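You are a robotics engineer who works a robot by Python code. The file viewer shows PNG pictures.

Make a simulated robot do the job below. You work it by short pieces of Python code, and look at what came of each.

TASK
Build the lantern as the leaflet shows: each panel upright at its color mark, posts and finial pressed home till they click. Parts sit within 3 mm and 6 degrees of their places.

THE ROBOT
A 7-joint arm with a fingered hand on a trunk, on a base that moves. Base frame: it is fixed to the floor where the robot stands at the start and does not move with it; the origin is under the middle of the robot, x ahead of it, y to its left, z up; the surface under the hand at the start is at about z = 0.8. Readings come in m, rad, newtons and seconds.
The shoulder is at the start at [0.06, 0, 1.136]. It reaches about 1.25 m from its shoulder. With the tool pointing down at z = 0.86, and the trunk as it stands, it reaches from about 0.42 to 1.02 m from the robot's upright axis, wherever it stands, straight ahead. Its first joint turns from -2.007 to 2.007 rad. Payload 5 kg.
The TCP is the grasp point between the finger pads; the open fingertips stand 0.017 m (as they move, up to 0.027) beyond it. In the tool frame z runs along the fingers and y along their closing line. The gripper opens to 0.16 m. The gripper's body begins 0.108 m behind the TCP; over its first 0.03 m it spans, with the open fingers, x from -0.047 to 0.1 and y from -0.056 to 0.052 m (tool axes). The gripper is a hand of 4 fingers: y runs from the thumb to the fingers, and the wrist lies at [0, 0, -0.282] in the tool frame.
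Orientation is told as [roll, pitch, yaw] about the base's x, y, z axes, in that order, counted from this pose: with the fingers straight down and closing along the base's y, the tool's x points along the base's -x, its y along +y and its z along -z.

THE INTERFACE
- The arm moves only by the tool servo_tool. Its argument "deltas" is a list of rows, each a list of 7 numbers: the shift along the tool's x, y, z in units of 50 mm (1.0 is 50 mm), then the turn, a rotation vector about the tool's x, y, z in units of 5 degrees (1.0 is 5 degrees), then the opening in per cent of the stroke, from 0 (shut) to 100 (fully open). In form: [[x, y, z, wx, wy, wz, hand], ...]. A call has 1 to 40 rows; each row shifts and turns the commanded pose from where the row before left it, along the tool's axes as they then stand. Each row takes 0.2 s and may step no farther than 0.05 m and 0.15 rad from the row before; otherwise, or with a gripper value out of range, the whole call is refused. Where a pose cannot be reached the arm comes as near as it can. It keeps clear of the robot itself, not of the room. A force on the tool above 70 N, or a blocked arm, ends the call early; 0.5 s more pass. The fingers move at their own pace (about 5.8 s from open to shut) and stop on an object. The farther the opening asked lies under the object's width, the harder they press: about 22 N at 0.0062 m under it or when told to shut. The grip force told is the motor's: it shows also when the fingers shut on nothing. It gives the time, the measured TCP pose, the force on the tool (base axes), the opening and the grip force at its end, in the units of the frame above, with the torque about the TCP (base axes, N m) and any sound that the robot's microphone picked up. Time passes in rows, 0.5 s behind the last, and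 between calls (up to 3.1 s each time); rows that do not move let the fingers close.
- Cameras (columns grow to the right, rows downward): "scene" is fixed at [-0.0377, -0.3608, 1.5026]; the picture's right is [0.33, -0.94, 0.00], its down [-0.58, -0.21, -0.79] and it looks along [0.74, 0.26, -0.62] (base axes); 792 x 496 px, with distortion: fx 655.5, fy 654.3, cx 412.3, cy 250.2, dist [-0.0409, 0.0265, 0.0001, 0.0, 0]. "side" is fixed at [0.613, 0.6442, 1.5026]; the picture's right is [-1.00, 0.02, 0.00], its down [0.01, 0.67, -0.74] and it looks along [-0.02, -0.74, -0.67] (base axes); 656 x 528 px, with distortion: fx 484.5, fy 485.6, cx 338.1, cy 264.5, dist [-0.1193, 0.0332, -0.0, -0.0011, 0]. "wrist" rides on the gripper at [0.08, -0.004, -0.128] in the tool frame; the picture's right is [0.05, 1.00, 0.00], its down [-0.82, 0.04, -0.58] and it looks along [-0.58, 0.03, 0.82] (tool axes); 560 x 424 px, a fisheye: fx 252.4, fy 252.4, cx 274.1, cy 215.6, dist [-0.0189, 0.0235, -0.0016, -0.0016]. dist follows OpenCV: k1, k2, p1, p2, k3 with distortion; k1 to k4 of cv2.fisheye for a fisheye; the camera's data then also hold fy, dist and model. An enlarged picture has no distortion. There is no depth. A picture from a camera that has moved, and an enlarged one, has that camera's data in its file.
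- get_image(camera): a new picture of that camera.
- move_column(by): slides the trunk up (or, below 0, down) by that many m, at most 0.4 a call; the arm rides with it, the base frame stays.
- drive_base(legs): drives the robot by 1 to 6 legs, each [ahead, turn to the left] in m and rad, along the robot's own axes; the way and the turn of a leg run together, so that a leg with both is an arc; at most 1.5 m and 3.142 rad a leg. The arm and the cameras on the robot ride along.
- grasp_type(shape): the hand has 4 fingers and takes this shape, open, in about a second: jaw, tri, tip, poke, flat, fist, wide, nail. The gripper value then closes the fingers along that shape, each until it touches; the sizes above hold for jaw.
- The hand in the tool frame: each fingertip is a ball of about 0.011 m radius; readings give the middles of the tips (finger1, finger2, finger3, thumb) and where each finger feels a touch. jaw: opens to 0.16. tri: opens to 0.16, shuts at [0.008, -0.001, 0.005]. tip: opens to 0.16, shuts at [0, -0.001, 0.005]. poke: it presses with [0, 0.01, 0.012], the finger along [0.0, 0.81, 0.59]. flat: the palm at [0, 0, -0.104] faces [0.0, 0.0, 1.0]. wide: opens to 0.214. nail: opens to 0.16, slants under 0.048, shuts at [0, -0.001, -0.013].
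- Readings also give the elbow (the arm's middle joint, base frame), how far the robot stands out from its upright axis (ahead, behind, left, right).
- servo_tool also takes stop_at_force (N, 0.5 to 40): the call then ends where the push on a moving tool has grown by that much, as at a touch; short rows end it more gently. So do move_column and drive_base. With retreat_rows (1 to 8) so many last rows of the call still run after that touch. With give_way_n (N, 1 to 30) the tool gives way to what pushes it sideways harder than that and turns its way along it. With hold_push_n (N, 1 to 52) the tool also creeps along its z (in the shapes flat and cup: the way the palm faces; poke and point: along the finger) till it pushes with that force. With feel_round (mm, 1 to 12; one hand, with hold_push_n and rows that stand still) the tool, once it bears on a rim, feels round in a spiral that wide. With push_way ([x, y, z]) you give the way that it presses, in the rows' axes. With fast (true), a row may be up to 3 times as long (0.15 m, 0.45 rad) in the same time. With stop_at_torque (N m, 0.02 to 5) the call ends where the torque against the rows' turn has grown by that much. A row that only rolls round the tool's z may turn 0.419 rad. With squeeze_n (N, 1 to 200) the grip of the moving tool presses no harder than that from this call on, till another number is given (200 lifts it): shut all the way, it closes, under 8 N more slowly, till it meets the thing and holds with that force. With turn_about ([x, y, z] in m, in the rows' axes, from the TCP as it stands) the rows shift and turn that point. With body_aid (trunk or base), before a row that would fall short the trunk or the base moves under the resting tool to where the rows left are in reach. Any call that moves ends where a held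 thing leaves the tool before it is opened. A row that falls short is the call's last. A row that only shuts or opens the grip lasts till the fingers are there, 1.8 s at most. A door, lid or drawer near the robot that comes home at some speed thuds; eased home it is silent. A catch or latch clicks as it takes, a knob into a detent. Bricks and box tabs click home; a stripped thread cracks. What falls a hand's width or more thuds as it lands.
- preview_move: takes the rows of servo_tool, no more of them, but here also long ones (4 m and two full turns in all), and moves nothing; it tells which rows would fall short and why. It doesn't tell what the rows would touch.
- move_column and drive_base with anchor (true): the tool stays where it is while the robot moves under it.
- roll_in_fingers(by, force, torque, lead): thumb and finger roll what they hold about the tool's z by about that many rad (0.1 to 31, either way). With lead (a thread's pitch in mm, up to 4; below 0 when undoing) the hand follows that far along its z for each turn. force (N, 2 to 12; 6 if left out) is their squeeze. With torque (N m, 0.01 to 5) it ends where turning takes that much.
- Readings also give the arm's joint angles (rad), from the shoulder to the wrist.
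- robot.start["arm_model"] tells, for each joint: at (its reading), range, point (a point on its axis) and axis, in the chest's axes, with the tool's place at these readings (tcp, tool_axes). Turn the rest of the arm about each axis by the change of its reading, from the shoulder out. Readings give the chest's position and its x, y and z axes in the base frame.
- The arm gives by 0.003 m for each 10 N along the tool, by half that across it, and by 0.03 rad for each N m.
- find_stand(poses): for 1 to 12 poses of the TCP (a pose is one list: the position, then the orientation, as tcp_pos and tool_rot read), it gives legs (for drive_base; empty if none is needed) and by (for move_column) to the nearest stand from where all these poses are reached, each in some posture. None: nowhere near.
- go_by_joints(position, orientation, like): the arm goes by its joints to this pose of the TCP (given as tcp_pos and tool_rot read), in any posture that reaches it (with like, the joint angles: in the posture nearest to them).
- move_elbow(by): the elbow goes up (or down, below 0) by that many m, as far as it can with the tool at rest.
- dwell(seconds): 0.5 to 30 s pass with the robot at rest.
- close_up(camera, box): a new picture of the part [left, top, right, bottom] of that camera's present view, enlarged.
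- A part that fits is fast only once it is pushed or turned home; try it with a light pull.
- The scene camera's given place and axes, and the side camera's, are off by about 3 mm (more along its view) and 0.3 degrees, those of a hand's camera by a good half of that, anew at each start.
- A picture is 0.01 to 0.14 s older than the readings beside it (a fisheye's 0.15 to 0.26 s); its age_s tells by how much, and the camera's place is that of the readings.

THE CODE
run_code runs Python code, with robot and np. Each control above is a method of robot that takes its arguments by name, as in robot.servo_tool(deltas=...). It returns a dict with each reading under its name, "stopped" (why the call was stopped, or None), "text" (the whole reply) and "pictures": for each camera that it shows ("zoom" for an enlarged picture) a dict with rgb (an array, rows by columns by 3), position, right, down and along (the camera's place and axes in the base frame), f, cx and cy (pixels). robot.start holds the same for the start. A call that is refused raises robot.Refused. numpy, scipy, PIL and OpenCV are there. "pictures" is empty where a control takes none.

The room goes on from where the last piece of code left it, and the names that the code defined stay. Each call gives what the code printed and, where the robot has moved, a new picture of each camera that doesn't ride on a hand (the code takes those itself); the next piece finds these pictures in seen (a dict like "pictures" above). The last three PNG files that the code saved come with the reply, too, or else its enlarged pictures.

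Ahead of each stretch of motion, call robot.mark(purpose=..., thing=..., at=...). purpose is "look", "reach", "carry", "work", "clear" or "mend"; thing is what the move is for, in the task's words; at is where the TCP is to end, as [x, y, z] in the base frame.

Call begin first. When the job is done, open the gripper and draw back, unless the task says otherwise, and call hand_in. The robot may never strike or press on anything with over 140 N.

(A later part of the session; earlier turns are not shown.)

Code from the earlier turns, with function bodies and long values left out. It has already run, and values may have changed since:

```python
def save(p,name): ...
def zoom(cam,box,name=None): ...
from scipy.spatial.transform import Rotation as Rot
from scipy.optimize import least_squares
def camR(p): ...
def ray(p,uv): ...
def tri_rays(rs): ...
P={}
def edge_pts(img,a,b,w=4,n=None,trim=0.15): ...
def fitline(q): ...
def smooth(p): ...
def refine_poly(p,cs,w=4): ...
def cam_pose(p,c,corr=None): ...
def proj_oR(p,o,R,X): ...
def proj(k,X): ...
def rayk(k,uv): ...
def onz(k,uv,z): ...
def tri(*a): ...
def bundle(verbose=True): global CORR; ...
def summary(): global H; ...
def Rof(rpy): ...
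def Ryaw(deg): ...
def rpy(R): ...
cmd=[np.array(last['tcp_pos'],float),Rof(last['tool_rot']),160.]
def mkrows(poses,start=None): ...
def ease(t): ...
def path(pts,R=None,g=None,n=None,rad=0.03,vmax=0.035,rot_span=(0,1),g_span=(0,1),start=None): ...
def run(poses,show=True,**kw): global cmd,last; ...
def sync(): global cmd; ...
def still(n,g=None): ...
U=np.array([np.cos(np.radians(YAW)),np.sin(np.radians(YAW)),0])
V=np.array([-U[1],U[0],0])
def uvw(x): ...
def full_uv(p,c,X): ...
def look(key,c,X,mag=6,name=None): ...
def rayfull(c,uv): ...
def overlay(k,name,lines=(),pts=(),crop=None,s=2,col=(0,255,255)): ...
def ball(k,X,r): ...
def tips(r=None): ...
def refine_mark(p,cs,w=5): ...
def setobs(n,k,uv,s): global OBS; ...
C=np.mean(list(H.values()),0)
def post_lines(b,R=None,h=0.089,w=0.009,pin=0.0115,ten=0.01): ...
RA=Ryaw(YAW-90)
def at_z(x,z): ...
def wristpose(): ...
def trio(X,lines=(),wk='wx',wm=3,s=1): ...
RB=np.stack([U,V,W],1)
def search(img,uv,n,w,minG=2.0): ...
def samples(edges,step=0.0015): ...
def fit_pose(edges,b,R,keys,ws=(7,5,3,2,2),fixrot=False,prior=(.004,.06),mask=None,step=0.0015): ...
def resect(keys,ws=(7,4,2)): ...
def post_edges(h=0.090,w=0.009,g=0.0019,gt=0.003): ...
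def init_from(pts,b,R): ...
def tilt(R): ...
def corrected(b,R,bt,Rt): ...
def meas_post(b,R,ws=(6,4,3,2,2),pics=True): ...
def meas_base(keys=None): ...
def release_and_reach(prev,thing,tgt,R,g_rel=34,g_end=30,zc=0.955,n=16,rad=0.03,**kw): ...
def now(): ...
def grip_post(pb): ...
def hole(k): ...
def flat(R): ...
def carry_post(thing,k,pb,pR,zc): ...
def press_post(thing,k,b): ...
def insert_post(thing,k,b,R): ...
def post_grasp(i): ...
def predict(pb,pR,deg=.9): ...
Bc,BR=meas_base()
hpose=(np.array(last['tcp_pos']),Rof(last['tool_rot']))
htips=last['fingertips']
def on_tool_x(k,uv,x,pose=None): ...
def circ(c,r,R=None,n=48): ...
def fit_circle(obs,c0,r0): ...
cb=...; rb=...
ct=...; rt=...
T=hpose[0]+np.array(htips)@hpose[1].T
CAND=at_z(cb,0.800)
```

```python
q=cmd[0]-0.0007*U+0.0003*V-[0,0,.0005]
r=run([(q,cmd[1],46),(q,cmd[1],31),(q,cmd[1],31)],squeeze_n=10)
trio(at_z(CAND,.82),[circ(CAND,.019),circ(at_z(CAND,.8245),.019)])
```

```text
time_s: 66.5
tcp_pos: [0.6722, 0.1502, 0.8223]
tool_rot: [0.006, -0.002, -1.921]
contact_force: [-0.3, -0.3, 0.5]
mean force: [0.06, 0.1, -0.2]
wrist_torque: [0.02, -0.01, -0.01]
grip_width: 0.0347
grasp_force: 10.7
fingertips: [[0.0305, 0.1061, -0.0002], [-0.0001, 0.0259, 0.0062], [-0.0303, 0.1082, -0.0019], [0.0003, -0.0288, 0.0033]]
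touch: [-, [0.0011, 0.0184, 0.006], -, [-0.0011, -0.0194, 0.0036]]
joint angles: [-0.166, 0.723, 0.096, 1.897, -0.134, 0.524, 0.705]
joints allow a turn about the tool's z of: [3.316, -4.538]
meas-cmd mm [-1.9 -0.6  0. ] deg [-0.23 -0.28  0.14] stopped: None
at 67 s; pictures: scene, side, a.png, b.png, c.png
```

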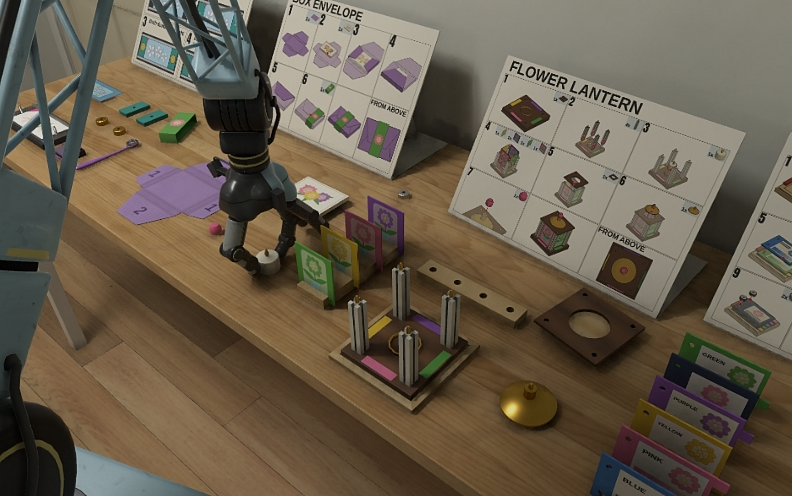

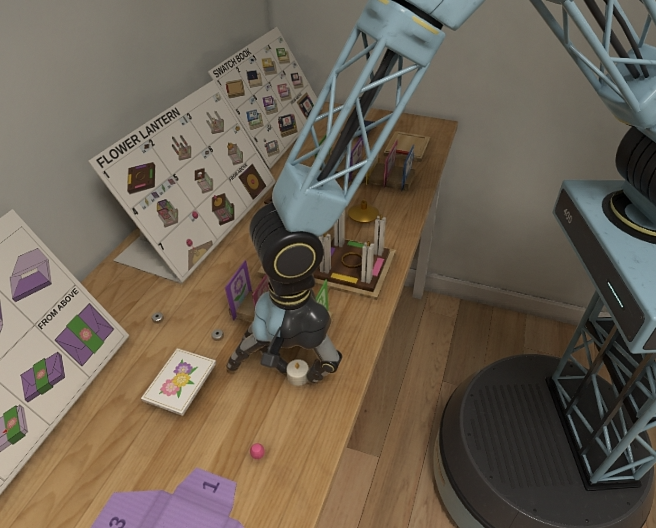

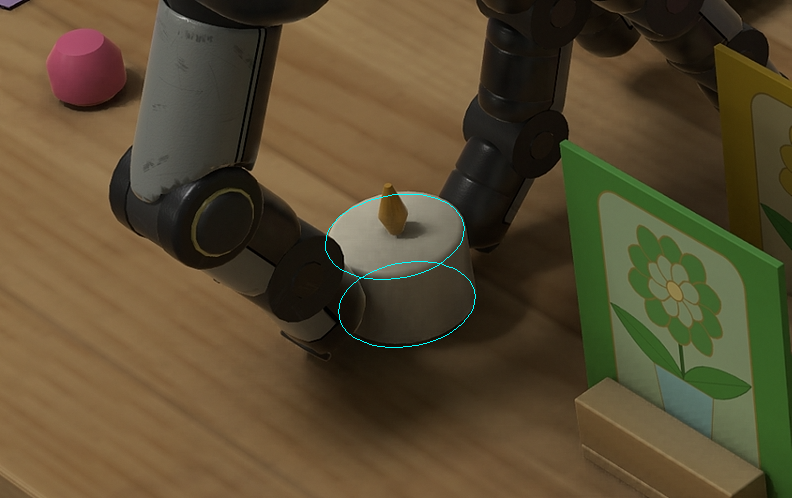

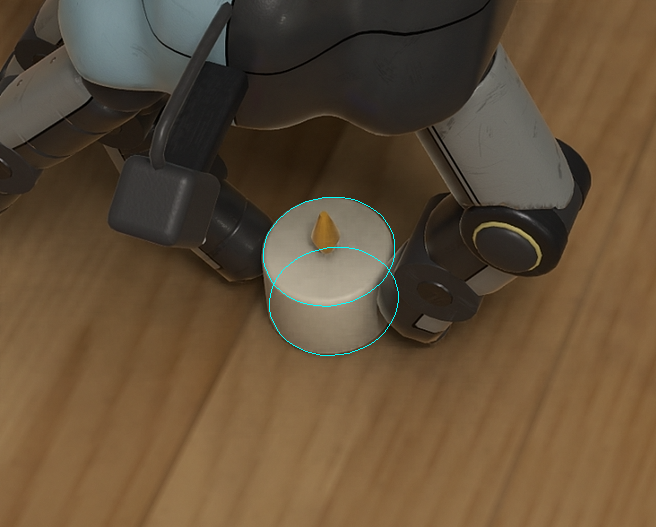

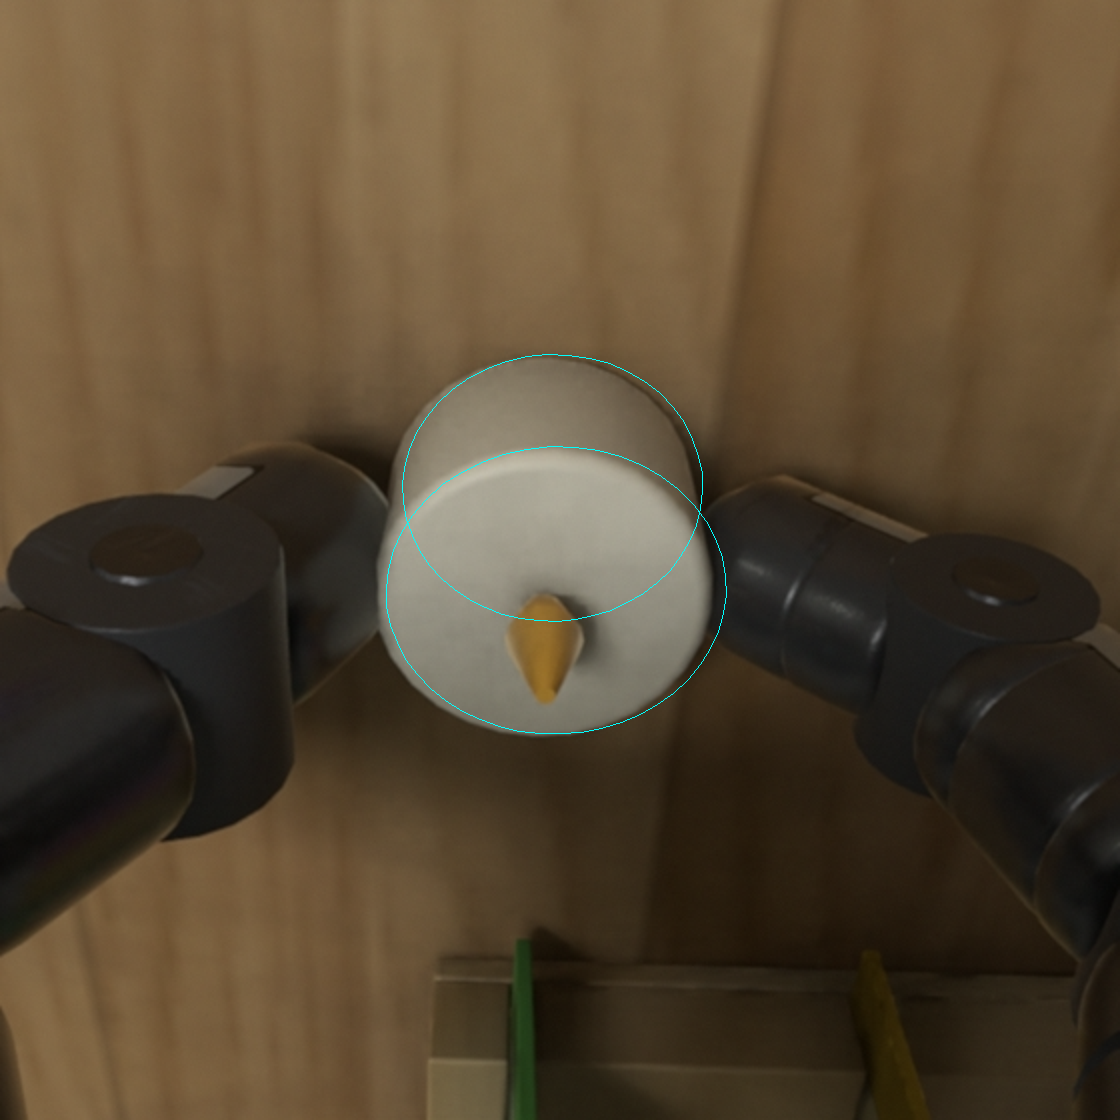

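```python
r=robot.preview_move(deltas=[[0,0,0,0,0,0,31/1.6]]);t,R=now();print([ (R.T@(np.array(x)-t)).round(4) for x in r['fingertips at the last pose, as now bent (base frame)']])
cp=(t,R)
TW=lambda x,y,z,pose=cp:pose[0]+pose[1]@np.array([x,y,z])/1000
sp=(np.array(robot.start['tcp_pos']),Rof(robot.start['tool_rot']))
print(on_tool_x('top_s',(383,85),.0425,sp),on_tool_x('top_s',(252,241),.042,sp))
def fing(k,x,pts,pose=cp): return [ball(k,TW(x,y,z,pose),r/1000) for y,z,r in pts]
pts=[(106,0,11),(93,-21,11),(72,-59,12),(60,-78,12),(48,-97,12)]
look('f_d','side',TW(30,65,-55),4.5);overlay('f_d','a.png',fing('f_d',30,pts),s=2)
look('f_s','scene',TW(-30,65,-55));overlay('f_s','b.png',fing('f_s',-30,pts),s=2)
look('f_w','wx',TW(30,65,-55),2);overlay('f_w','c.png',fing('f_w',30,pts),s=2)
```

```text
[array([0.0309, 0.1067, 0.0005]), array([0.0001, 0.0264, 0.0072]), array([-0.0295,  0.1077, -0.0005]), array([ 0.0003, -0.0281,  0.005 ])]
[ 42.5     71.2415 -57.2712] [ 42.      85.6627 -18.4545]
at 67 s; pictures: scene, side, a.png, b.png, c.png
```

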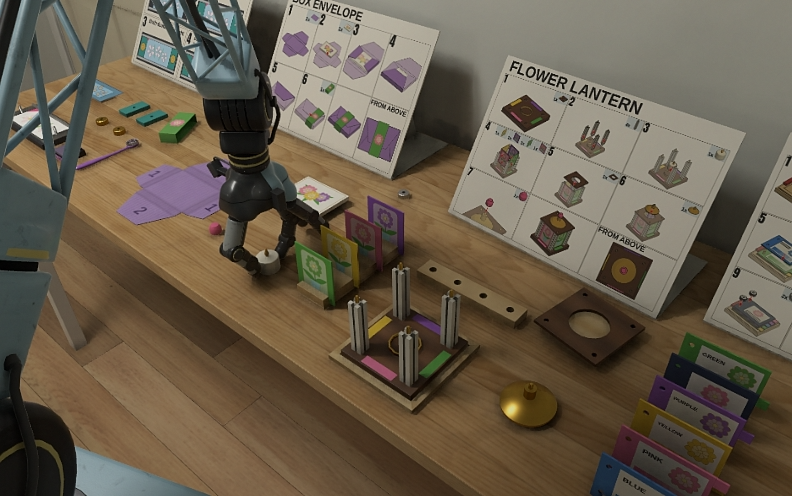

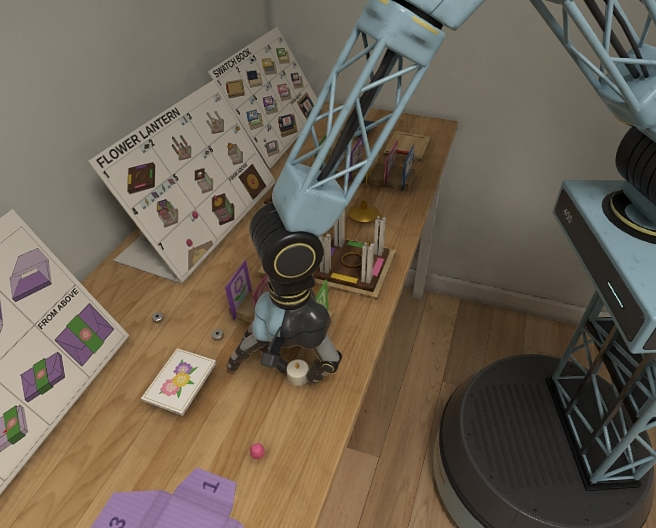

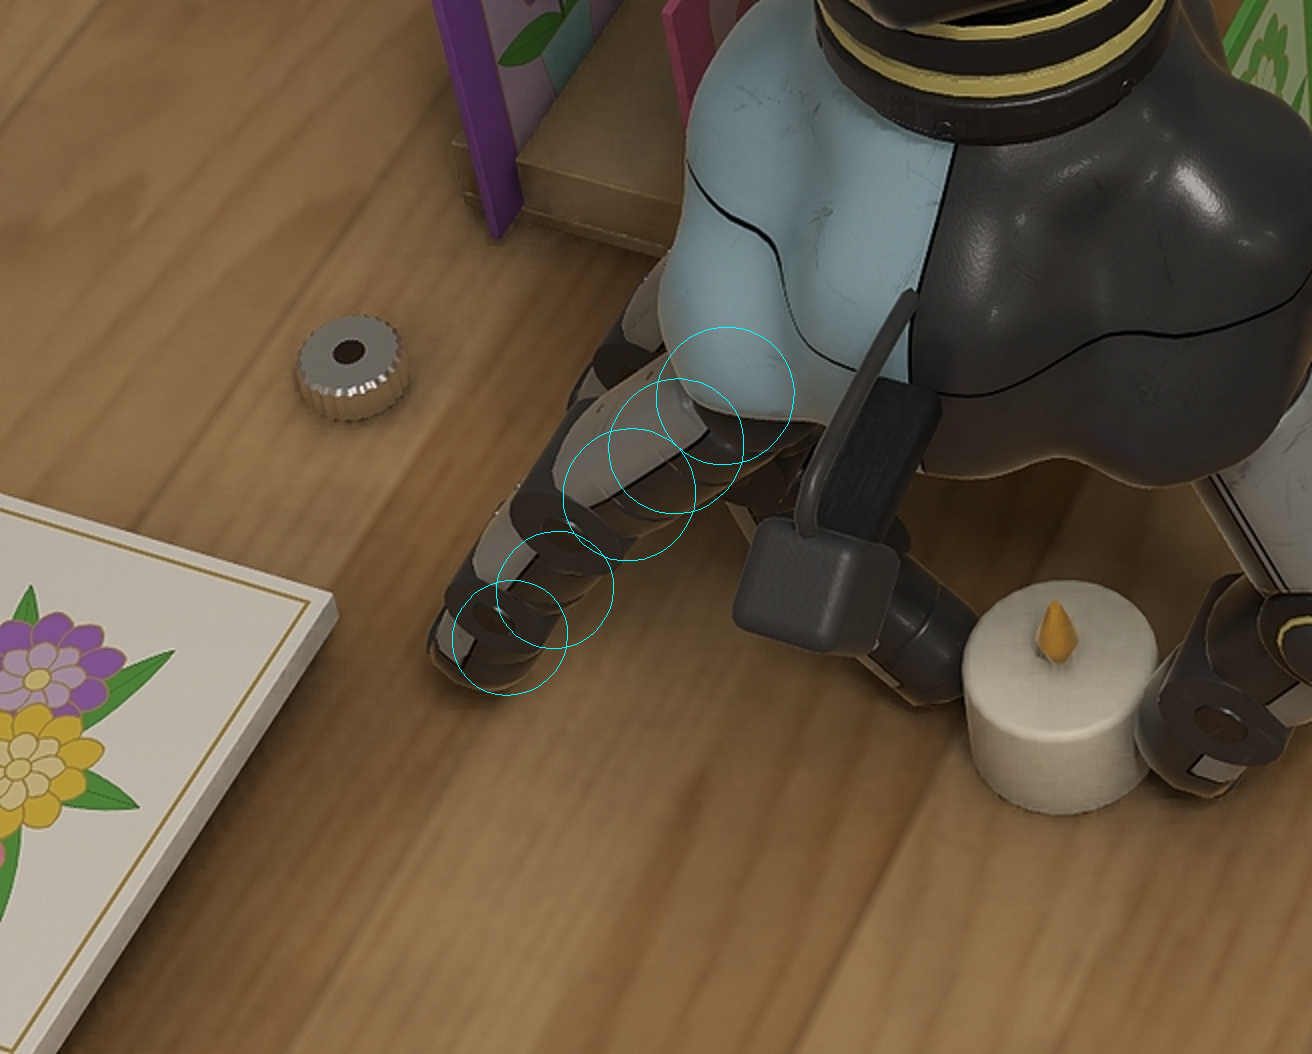

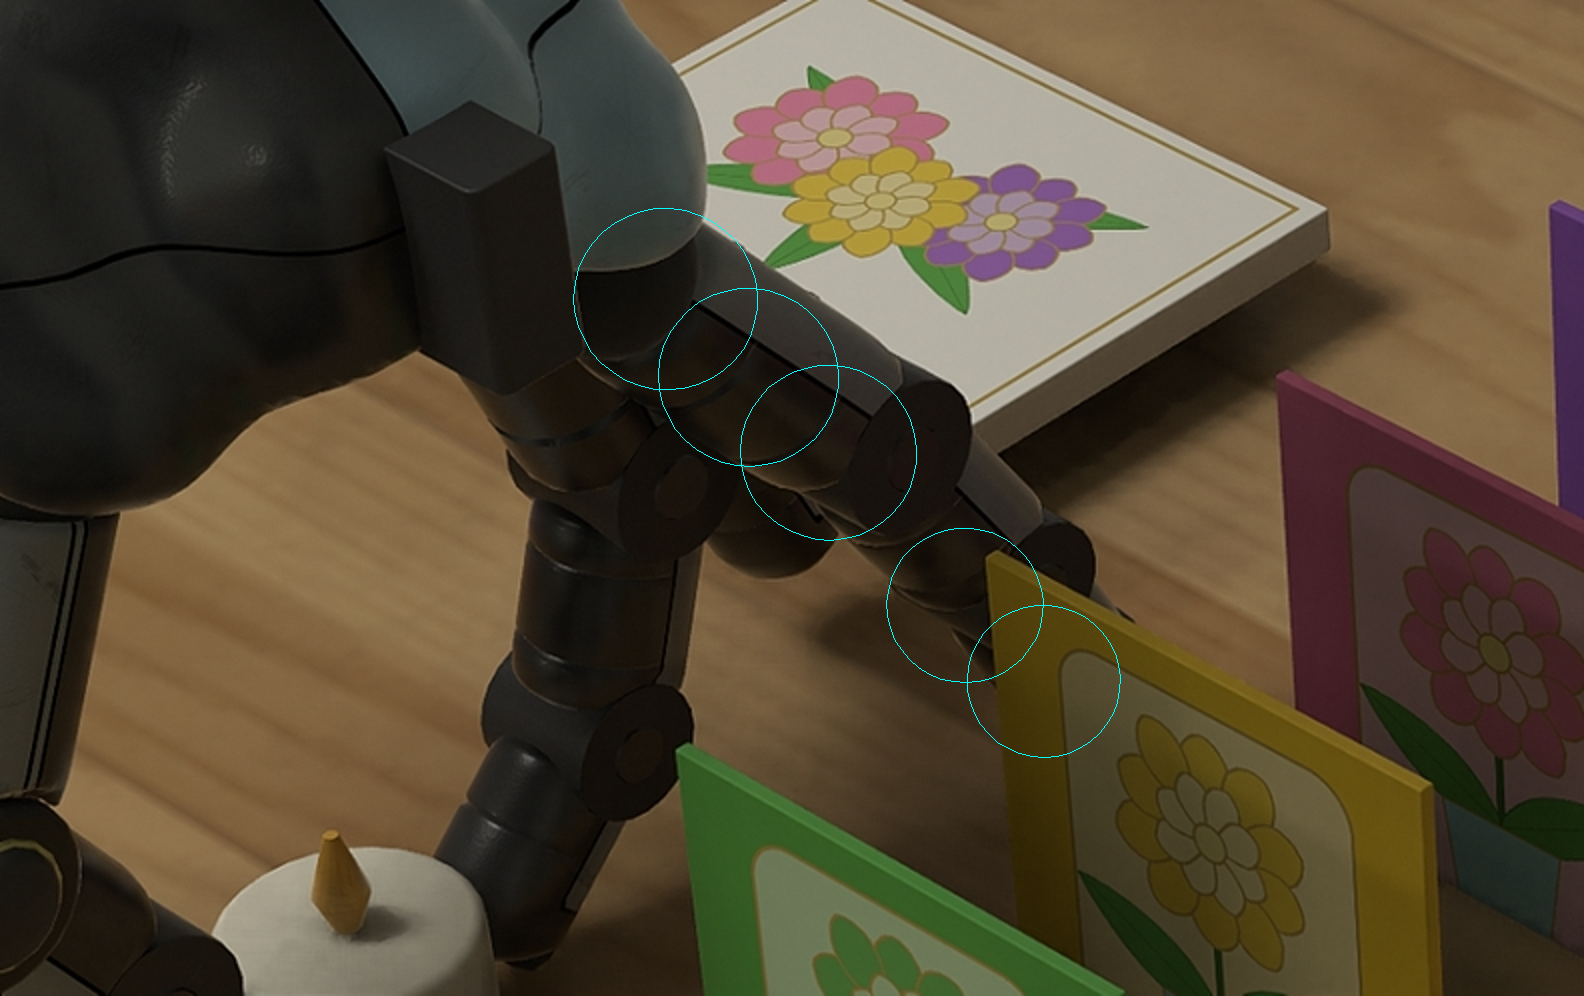

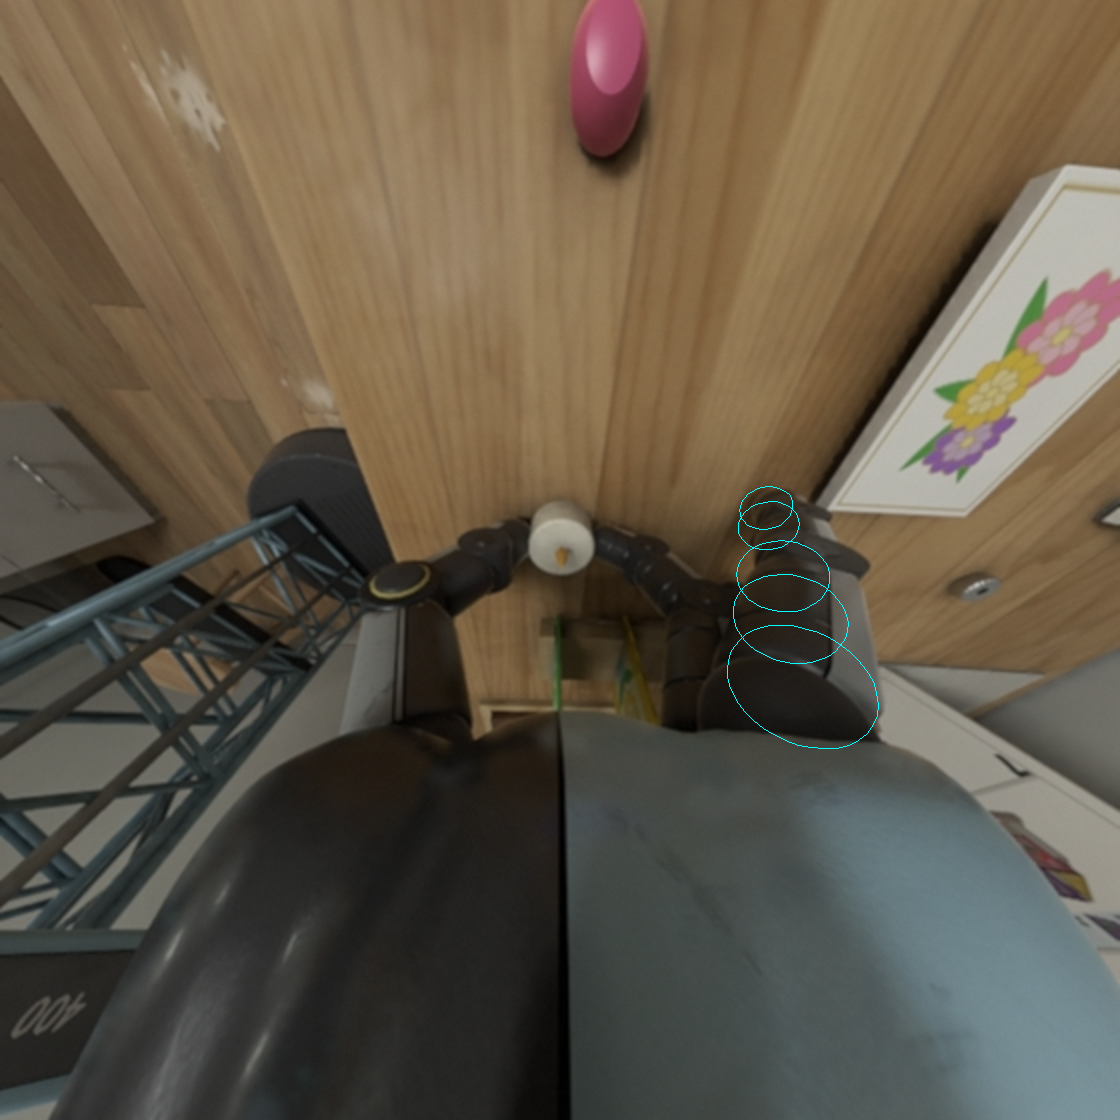

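```python
def cyl_edges(r,z,n=36,nrm=None):
    c=circ(np.array([0,0,z]),r,n=n);E=[]
    for a,b in zip(c[:-1],c[1:]):
        m=(a+b)/2;m[2]=0;m/=np.linalg.norm(m);E.append((a,b,[m] if nrm is None else [m,nrm]))
    return E
off=cmd[0]-(CAND+0.0005*U+[0,0,.0005])
tg=at_z(Bc,C[2])+off
robot.mark(purpose='carry',thing='candle',at=[float(a) for a in tg])
ps=path([at_z(cmd[0],.975),at_z(tg,.975),tg+[0,0,.015]],n=27,rad=.035)
r=run(ps+[ps[-1]])
t,R=now();print(uvw(t))
cb=t-[0,0,.0218]
trio(t+[0,0,.03],[circ(cb,.019),circ(cb+[0,0,.0245],.019)],wm=2.5,s=2)
```

```text
time_s: 72.3
tcp_pos: [0.5673, -0.1309, 0.854]
tool_rot: [0.002, -0.004, -1.921]
contact_force: [-0.1, -0.8, -0.1]
wrist_torque: [0.02, 0.01, 0.01]
grip_width: 0.0343
grasp_force: 10.3
fingertips: [[0.029, 0.0971, 0.0037], [-0.0001, 0.0259, 0.0062], [-0.0298, 0.0944, 0.0042], [0.0003, -0.0288, 0.0033]]
touch: [-, [0.0009, 0.0194, 0.0057], -, [-0.0012, -0.0193, 0.0044]]
joint angles: [0.3, 0.548, 0.054, 2.175, -0.075, 0.419, 0.166]
joints allow a turn about the tool's z of: [4.014, -4.189]
meas-cmd mm [-1.1  0.2  0.4] deg [-0.25 -0.03  0.14] stopped: None
[-1.5399 -1.8459 37.8365]
at 72 s; pictures: scene, side, a.png, b.png, c.png
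```

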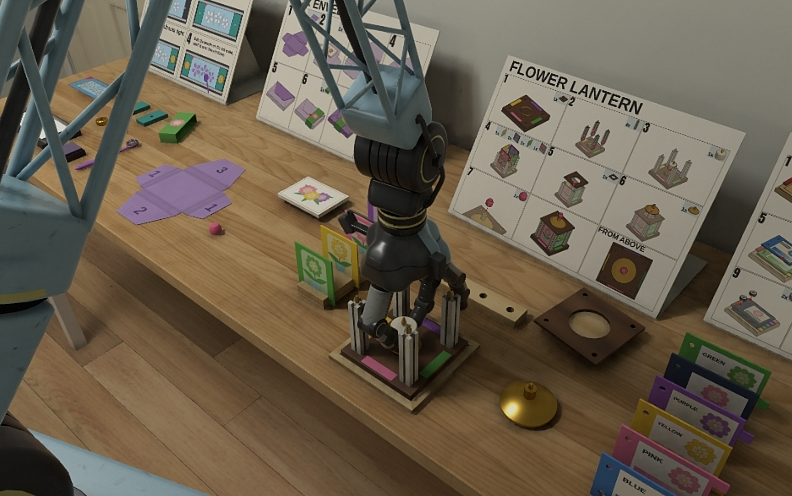

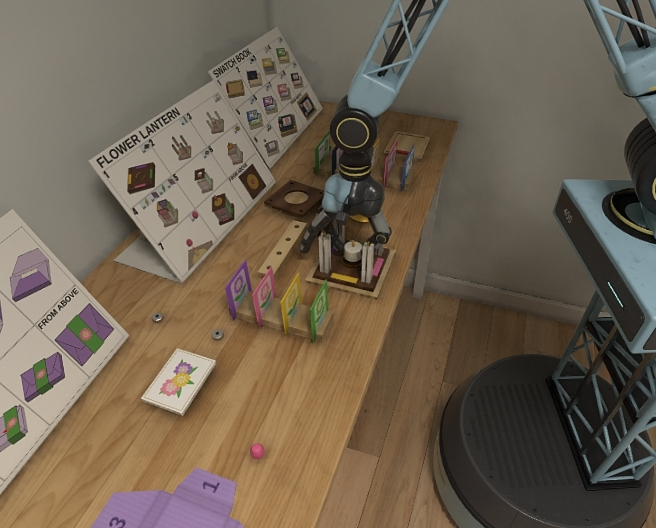

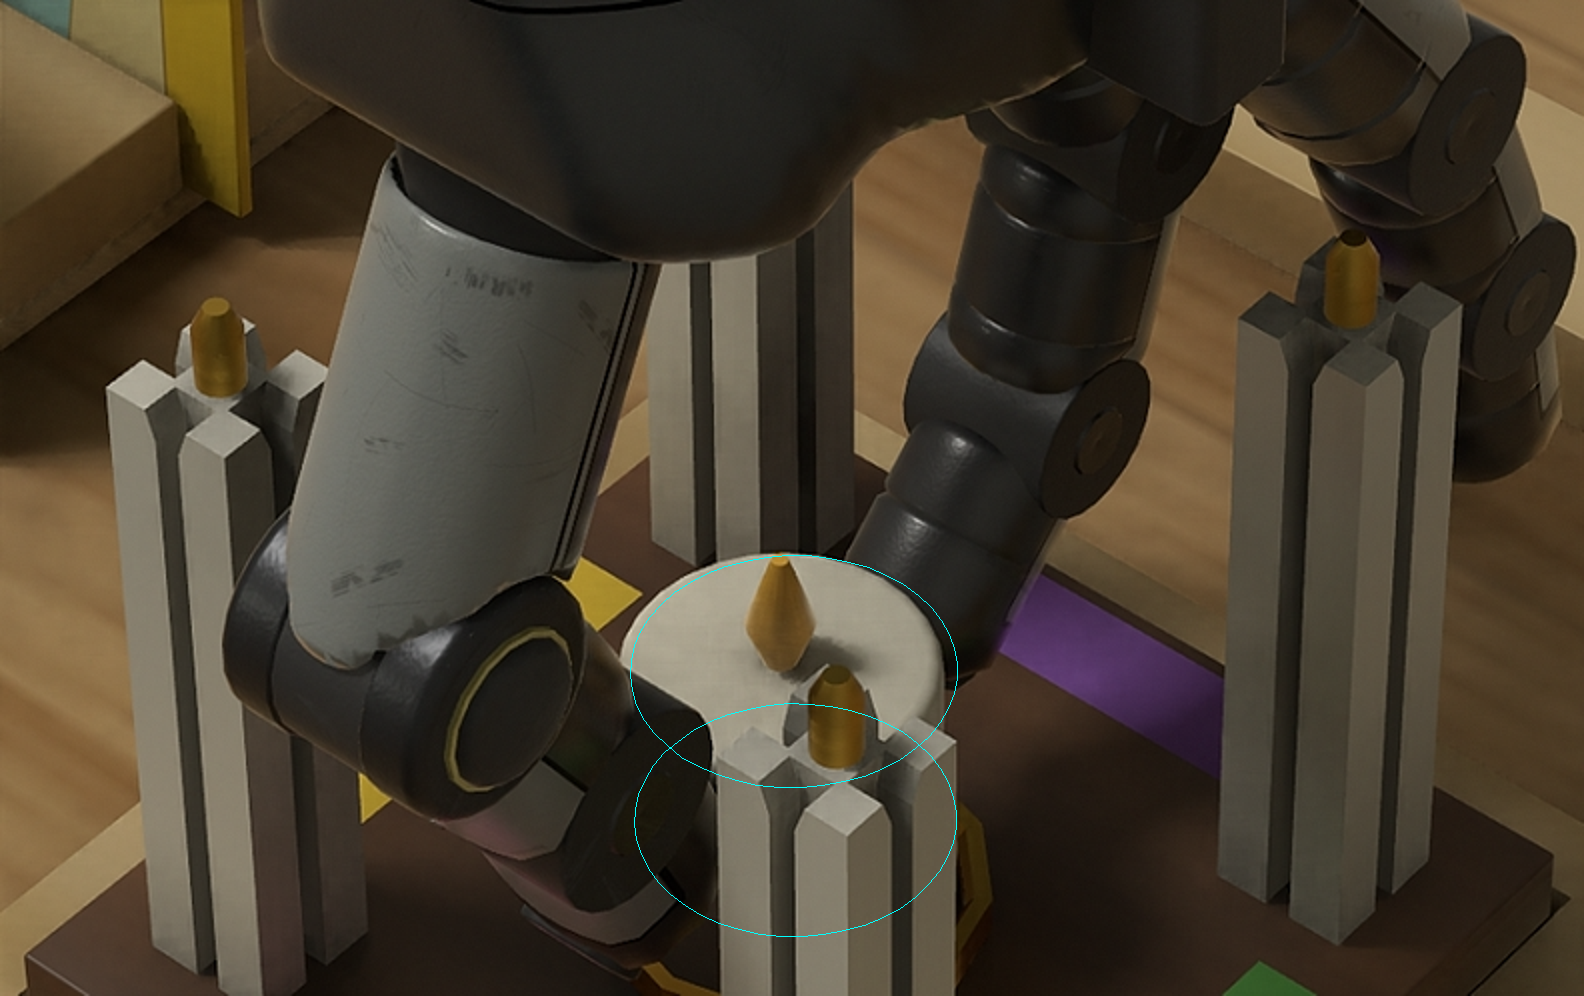

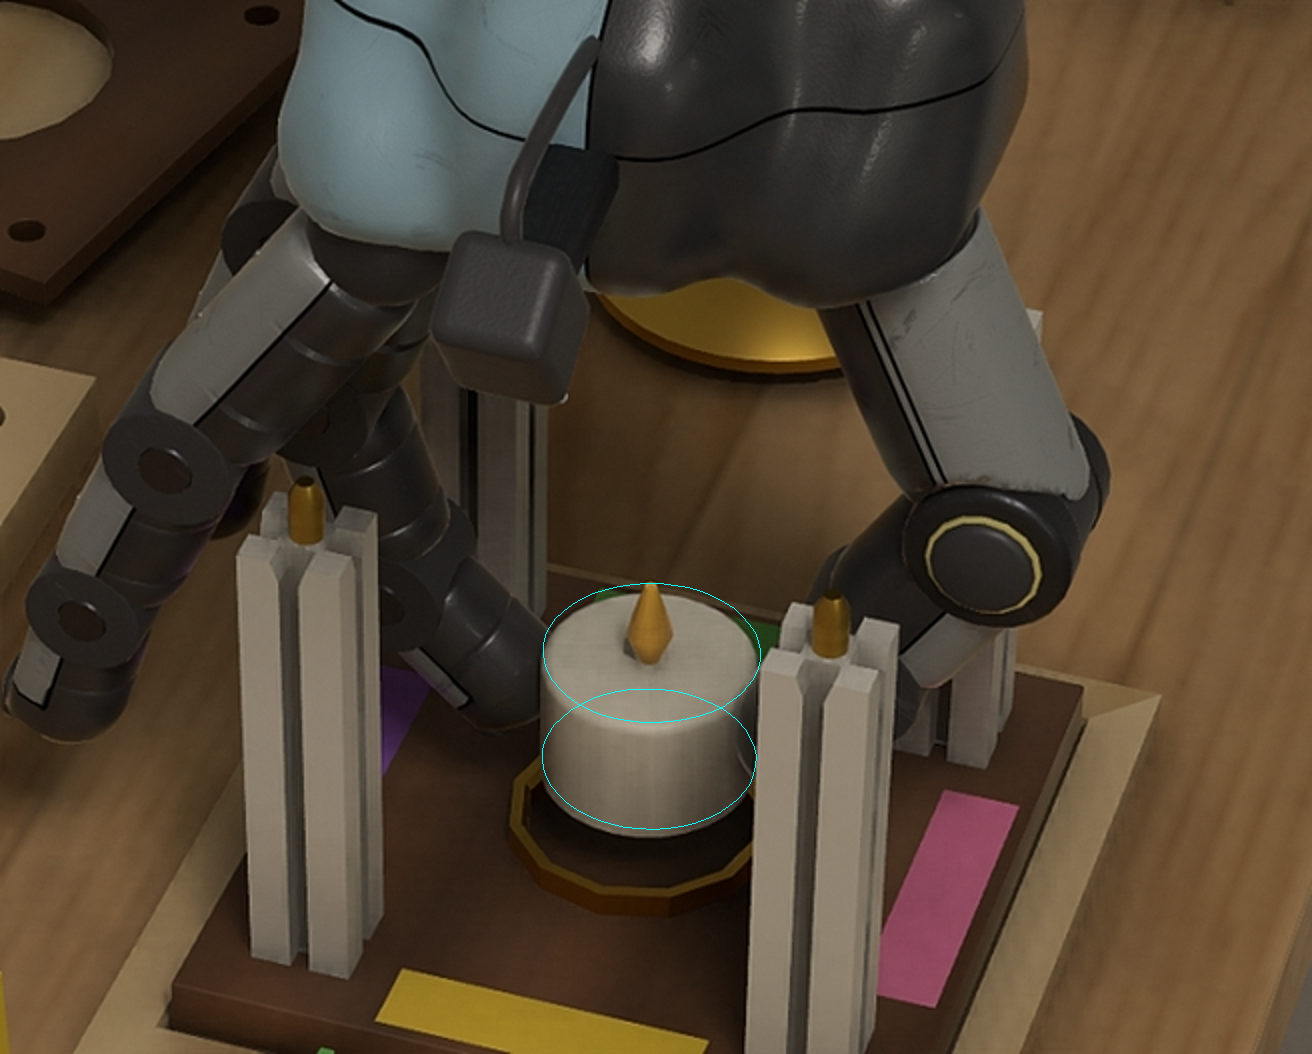

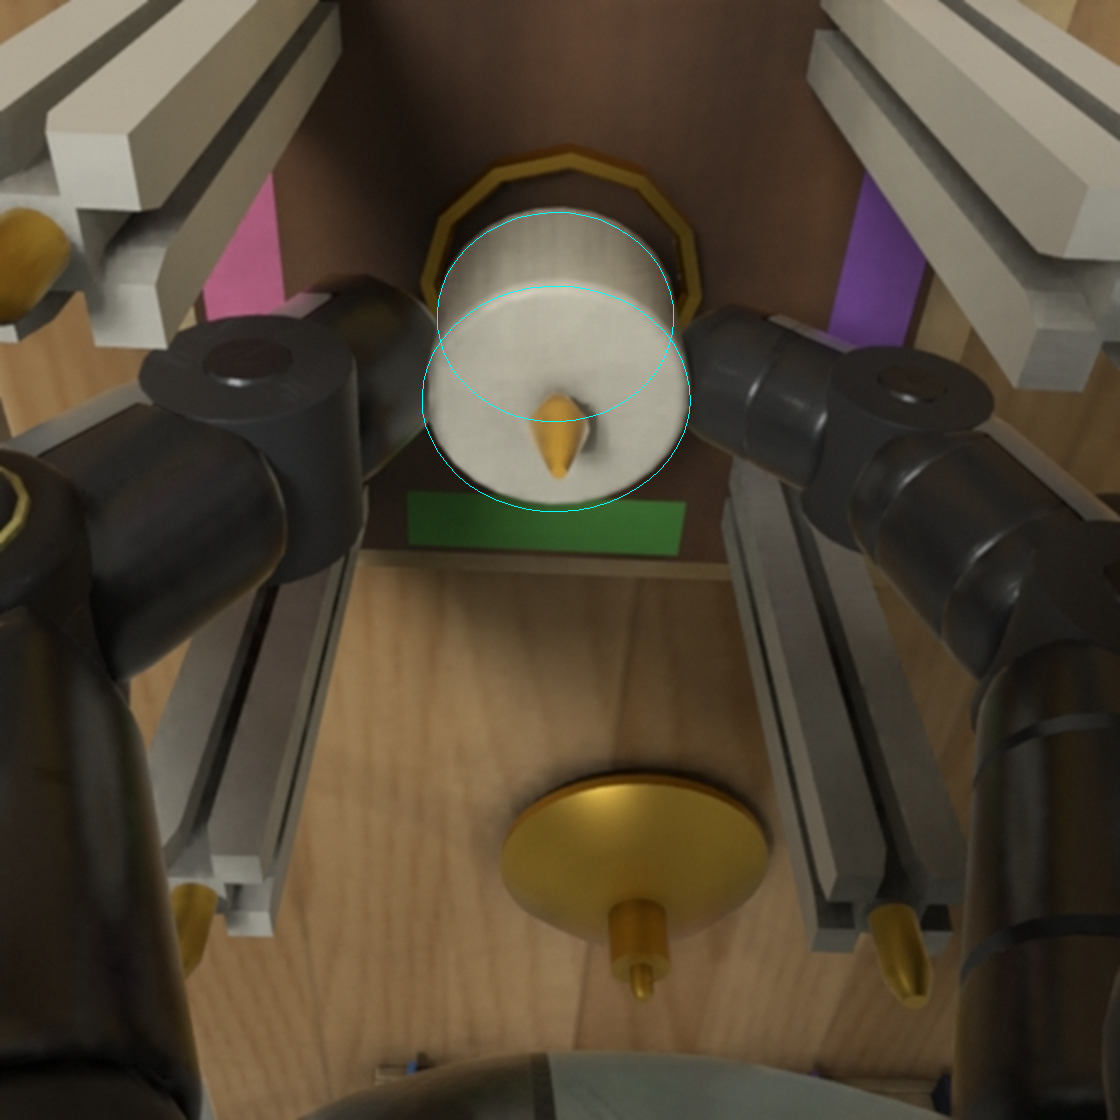

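```python
cp=(t,R)
print('f1 pip',on_tool_x('t_side',(82.5,235),.0435,cp),'f3 pip',on_tool_x('t_scene',(735,62),-.0435,cp))
fl,e=tri(('t_scene',(390,280)),('t_side',(325.3,292.5)));print('flame',uvw(fl),e)
E=cyl_edges(.0188,.0006)+[(a,b,[-n[0]]) for a,b,n in cyl_edges(.0186,.0245)]
cb,cR=fit_pose(E,fl-[0,0,.042],RB,['t_scene','t_side'],ws=(4,3,2,2),fixrot=True);print(uvw(cb),tilt(cR))
overlay('t_side','a.png',[circ(cb,.019),circ(cb+[0,0,.0245],.019)],crop=[230,260,420,470],s=4)
```

```text
f1 pip [ 43.5     71.9944 -56.9525] f3 pip [-43.5     68.2691 -64.8256]
flame [-1.6482 -0.0487 56.9858] [np.float64(0.034553060880865294), np.float64(0.034553060880777385)]
 fit {'t_scene': (40, 0.9), 't_side': (65, 0.8)}
[-1.6645  0.2799 15.6696] [-0. -0.  0.]
at 72 s; pictures: a.png
```

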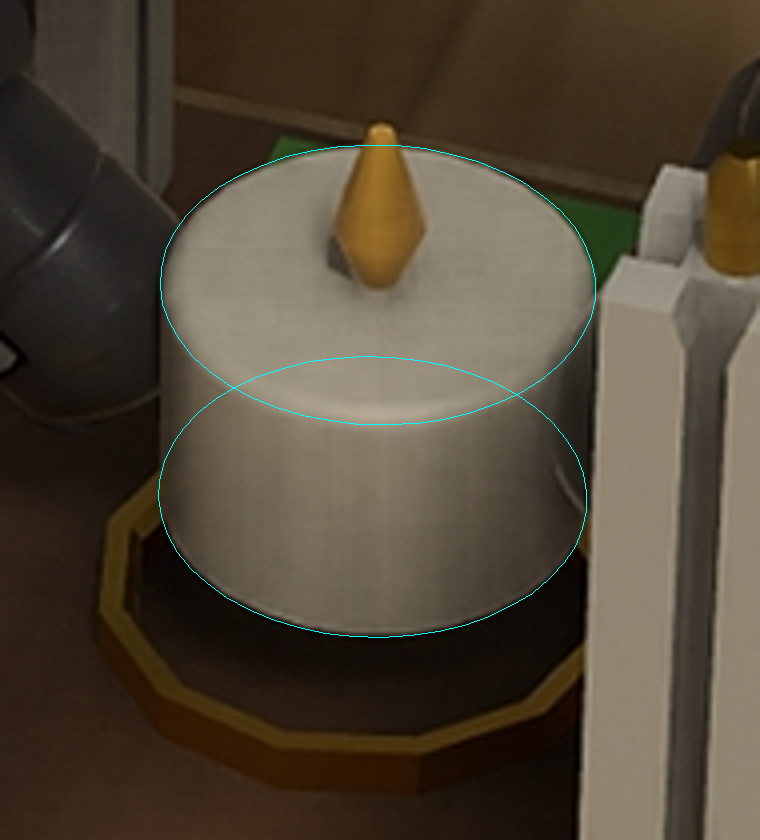

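```python
Rl=Rot.from_rotvec(np.radians(3)*V).as_matrix()@RB
q,Q=corrected(cb,RB,at_z(Bc,C[2])+[0,0,.008]-.0002*U,Rl)
ps=path([q],R=Q,n=3)+[(q-[0,0,z],Q,cmd[2]) for z in(.002,.004,.0055,.007)]
r=run(ps,stop_at_force=3)
t,R=now();print(uvw(t))
cb=at_z(Bc,t[2]-.022)
trio(t+[0,0,.03],[circ(cb,.019),circ(cb+[0,0,.0245],.019)],wm=2.5,s=2)
```

```text
time_s: 74.7
tcp_pos: [0.5704, -0.1325, 0.8396]
tool_rot: [-0.051, 0.004, -1.917]
contact_force: [-0.4, 0.1, 1.0]
wrist_torque: [-0.01, 0.0, 0.01]
grip_width: 0.0342
grasp_force: 9.3
fingertips: [[0.029, 0.0971, 0.0037], [-0.0001, 0.0259, 0.0062], [-0.0298, 0.0944, 0.0042], [0.0003, -0.0288, 0.0033]]
touch: [-, [0.0021, 0.019, 0.0063], -, [-0.0015, -0.0187, 0.0035]]
joint angles: [0.316, 0.595, 0.066, 2.129, -0.065, 0.471, 0.148]
joints allow a turn about the tool's z of: [3.84, -4.014]
stopped in row 7: the force on the tool changed by as much as was asked; the commanded pose now lies on the row's line, as far along as the tool got
meas-cmd mm [ 0.3 -0.   0.7] deg [ 0.19 -0.15  0.36] stopped: stopped in row 7: the force on the tool changed by as much as was asked; the commanded pose now lies on the row's line, as far along as the tool got
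[ 0.9688 -3.2766 22.5642]
at 75 s; pictures: scene, side, a.png, b.png, c.png
```

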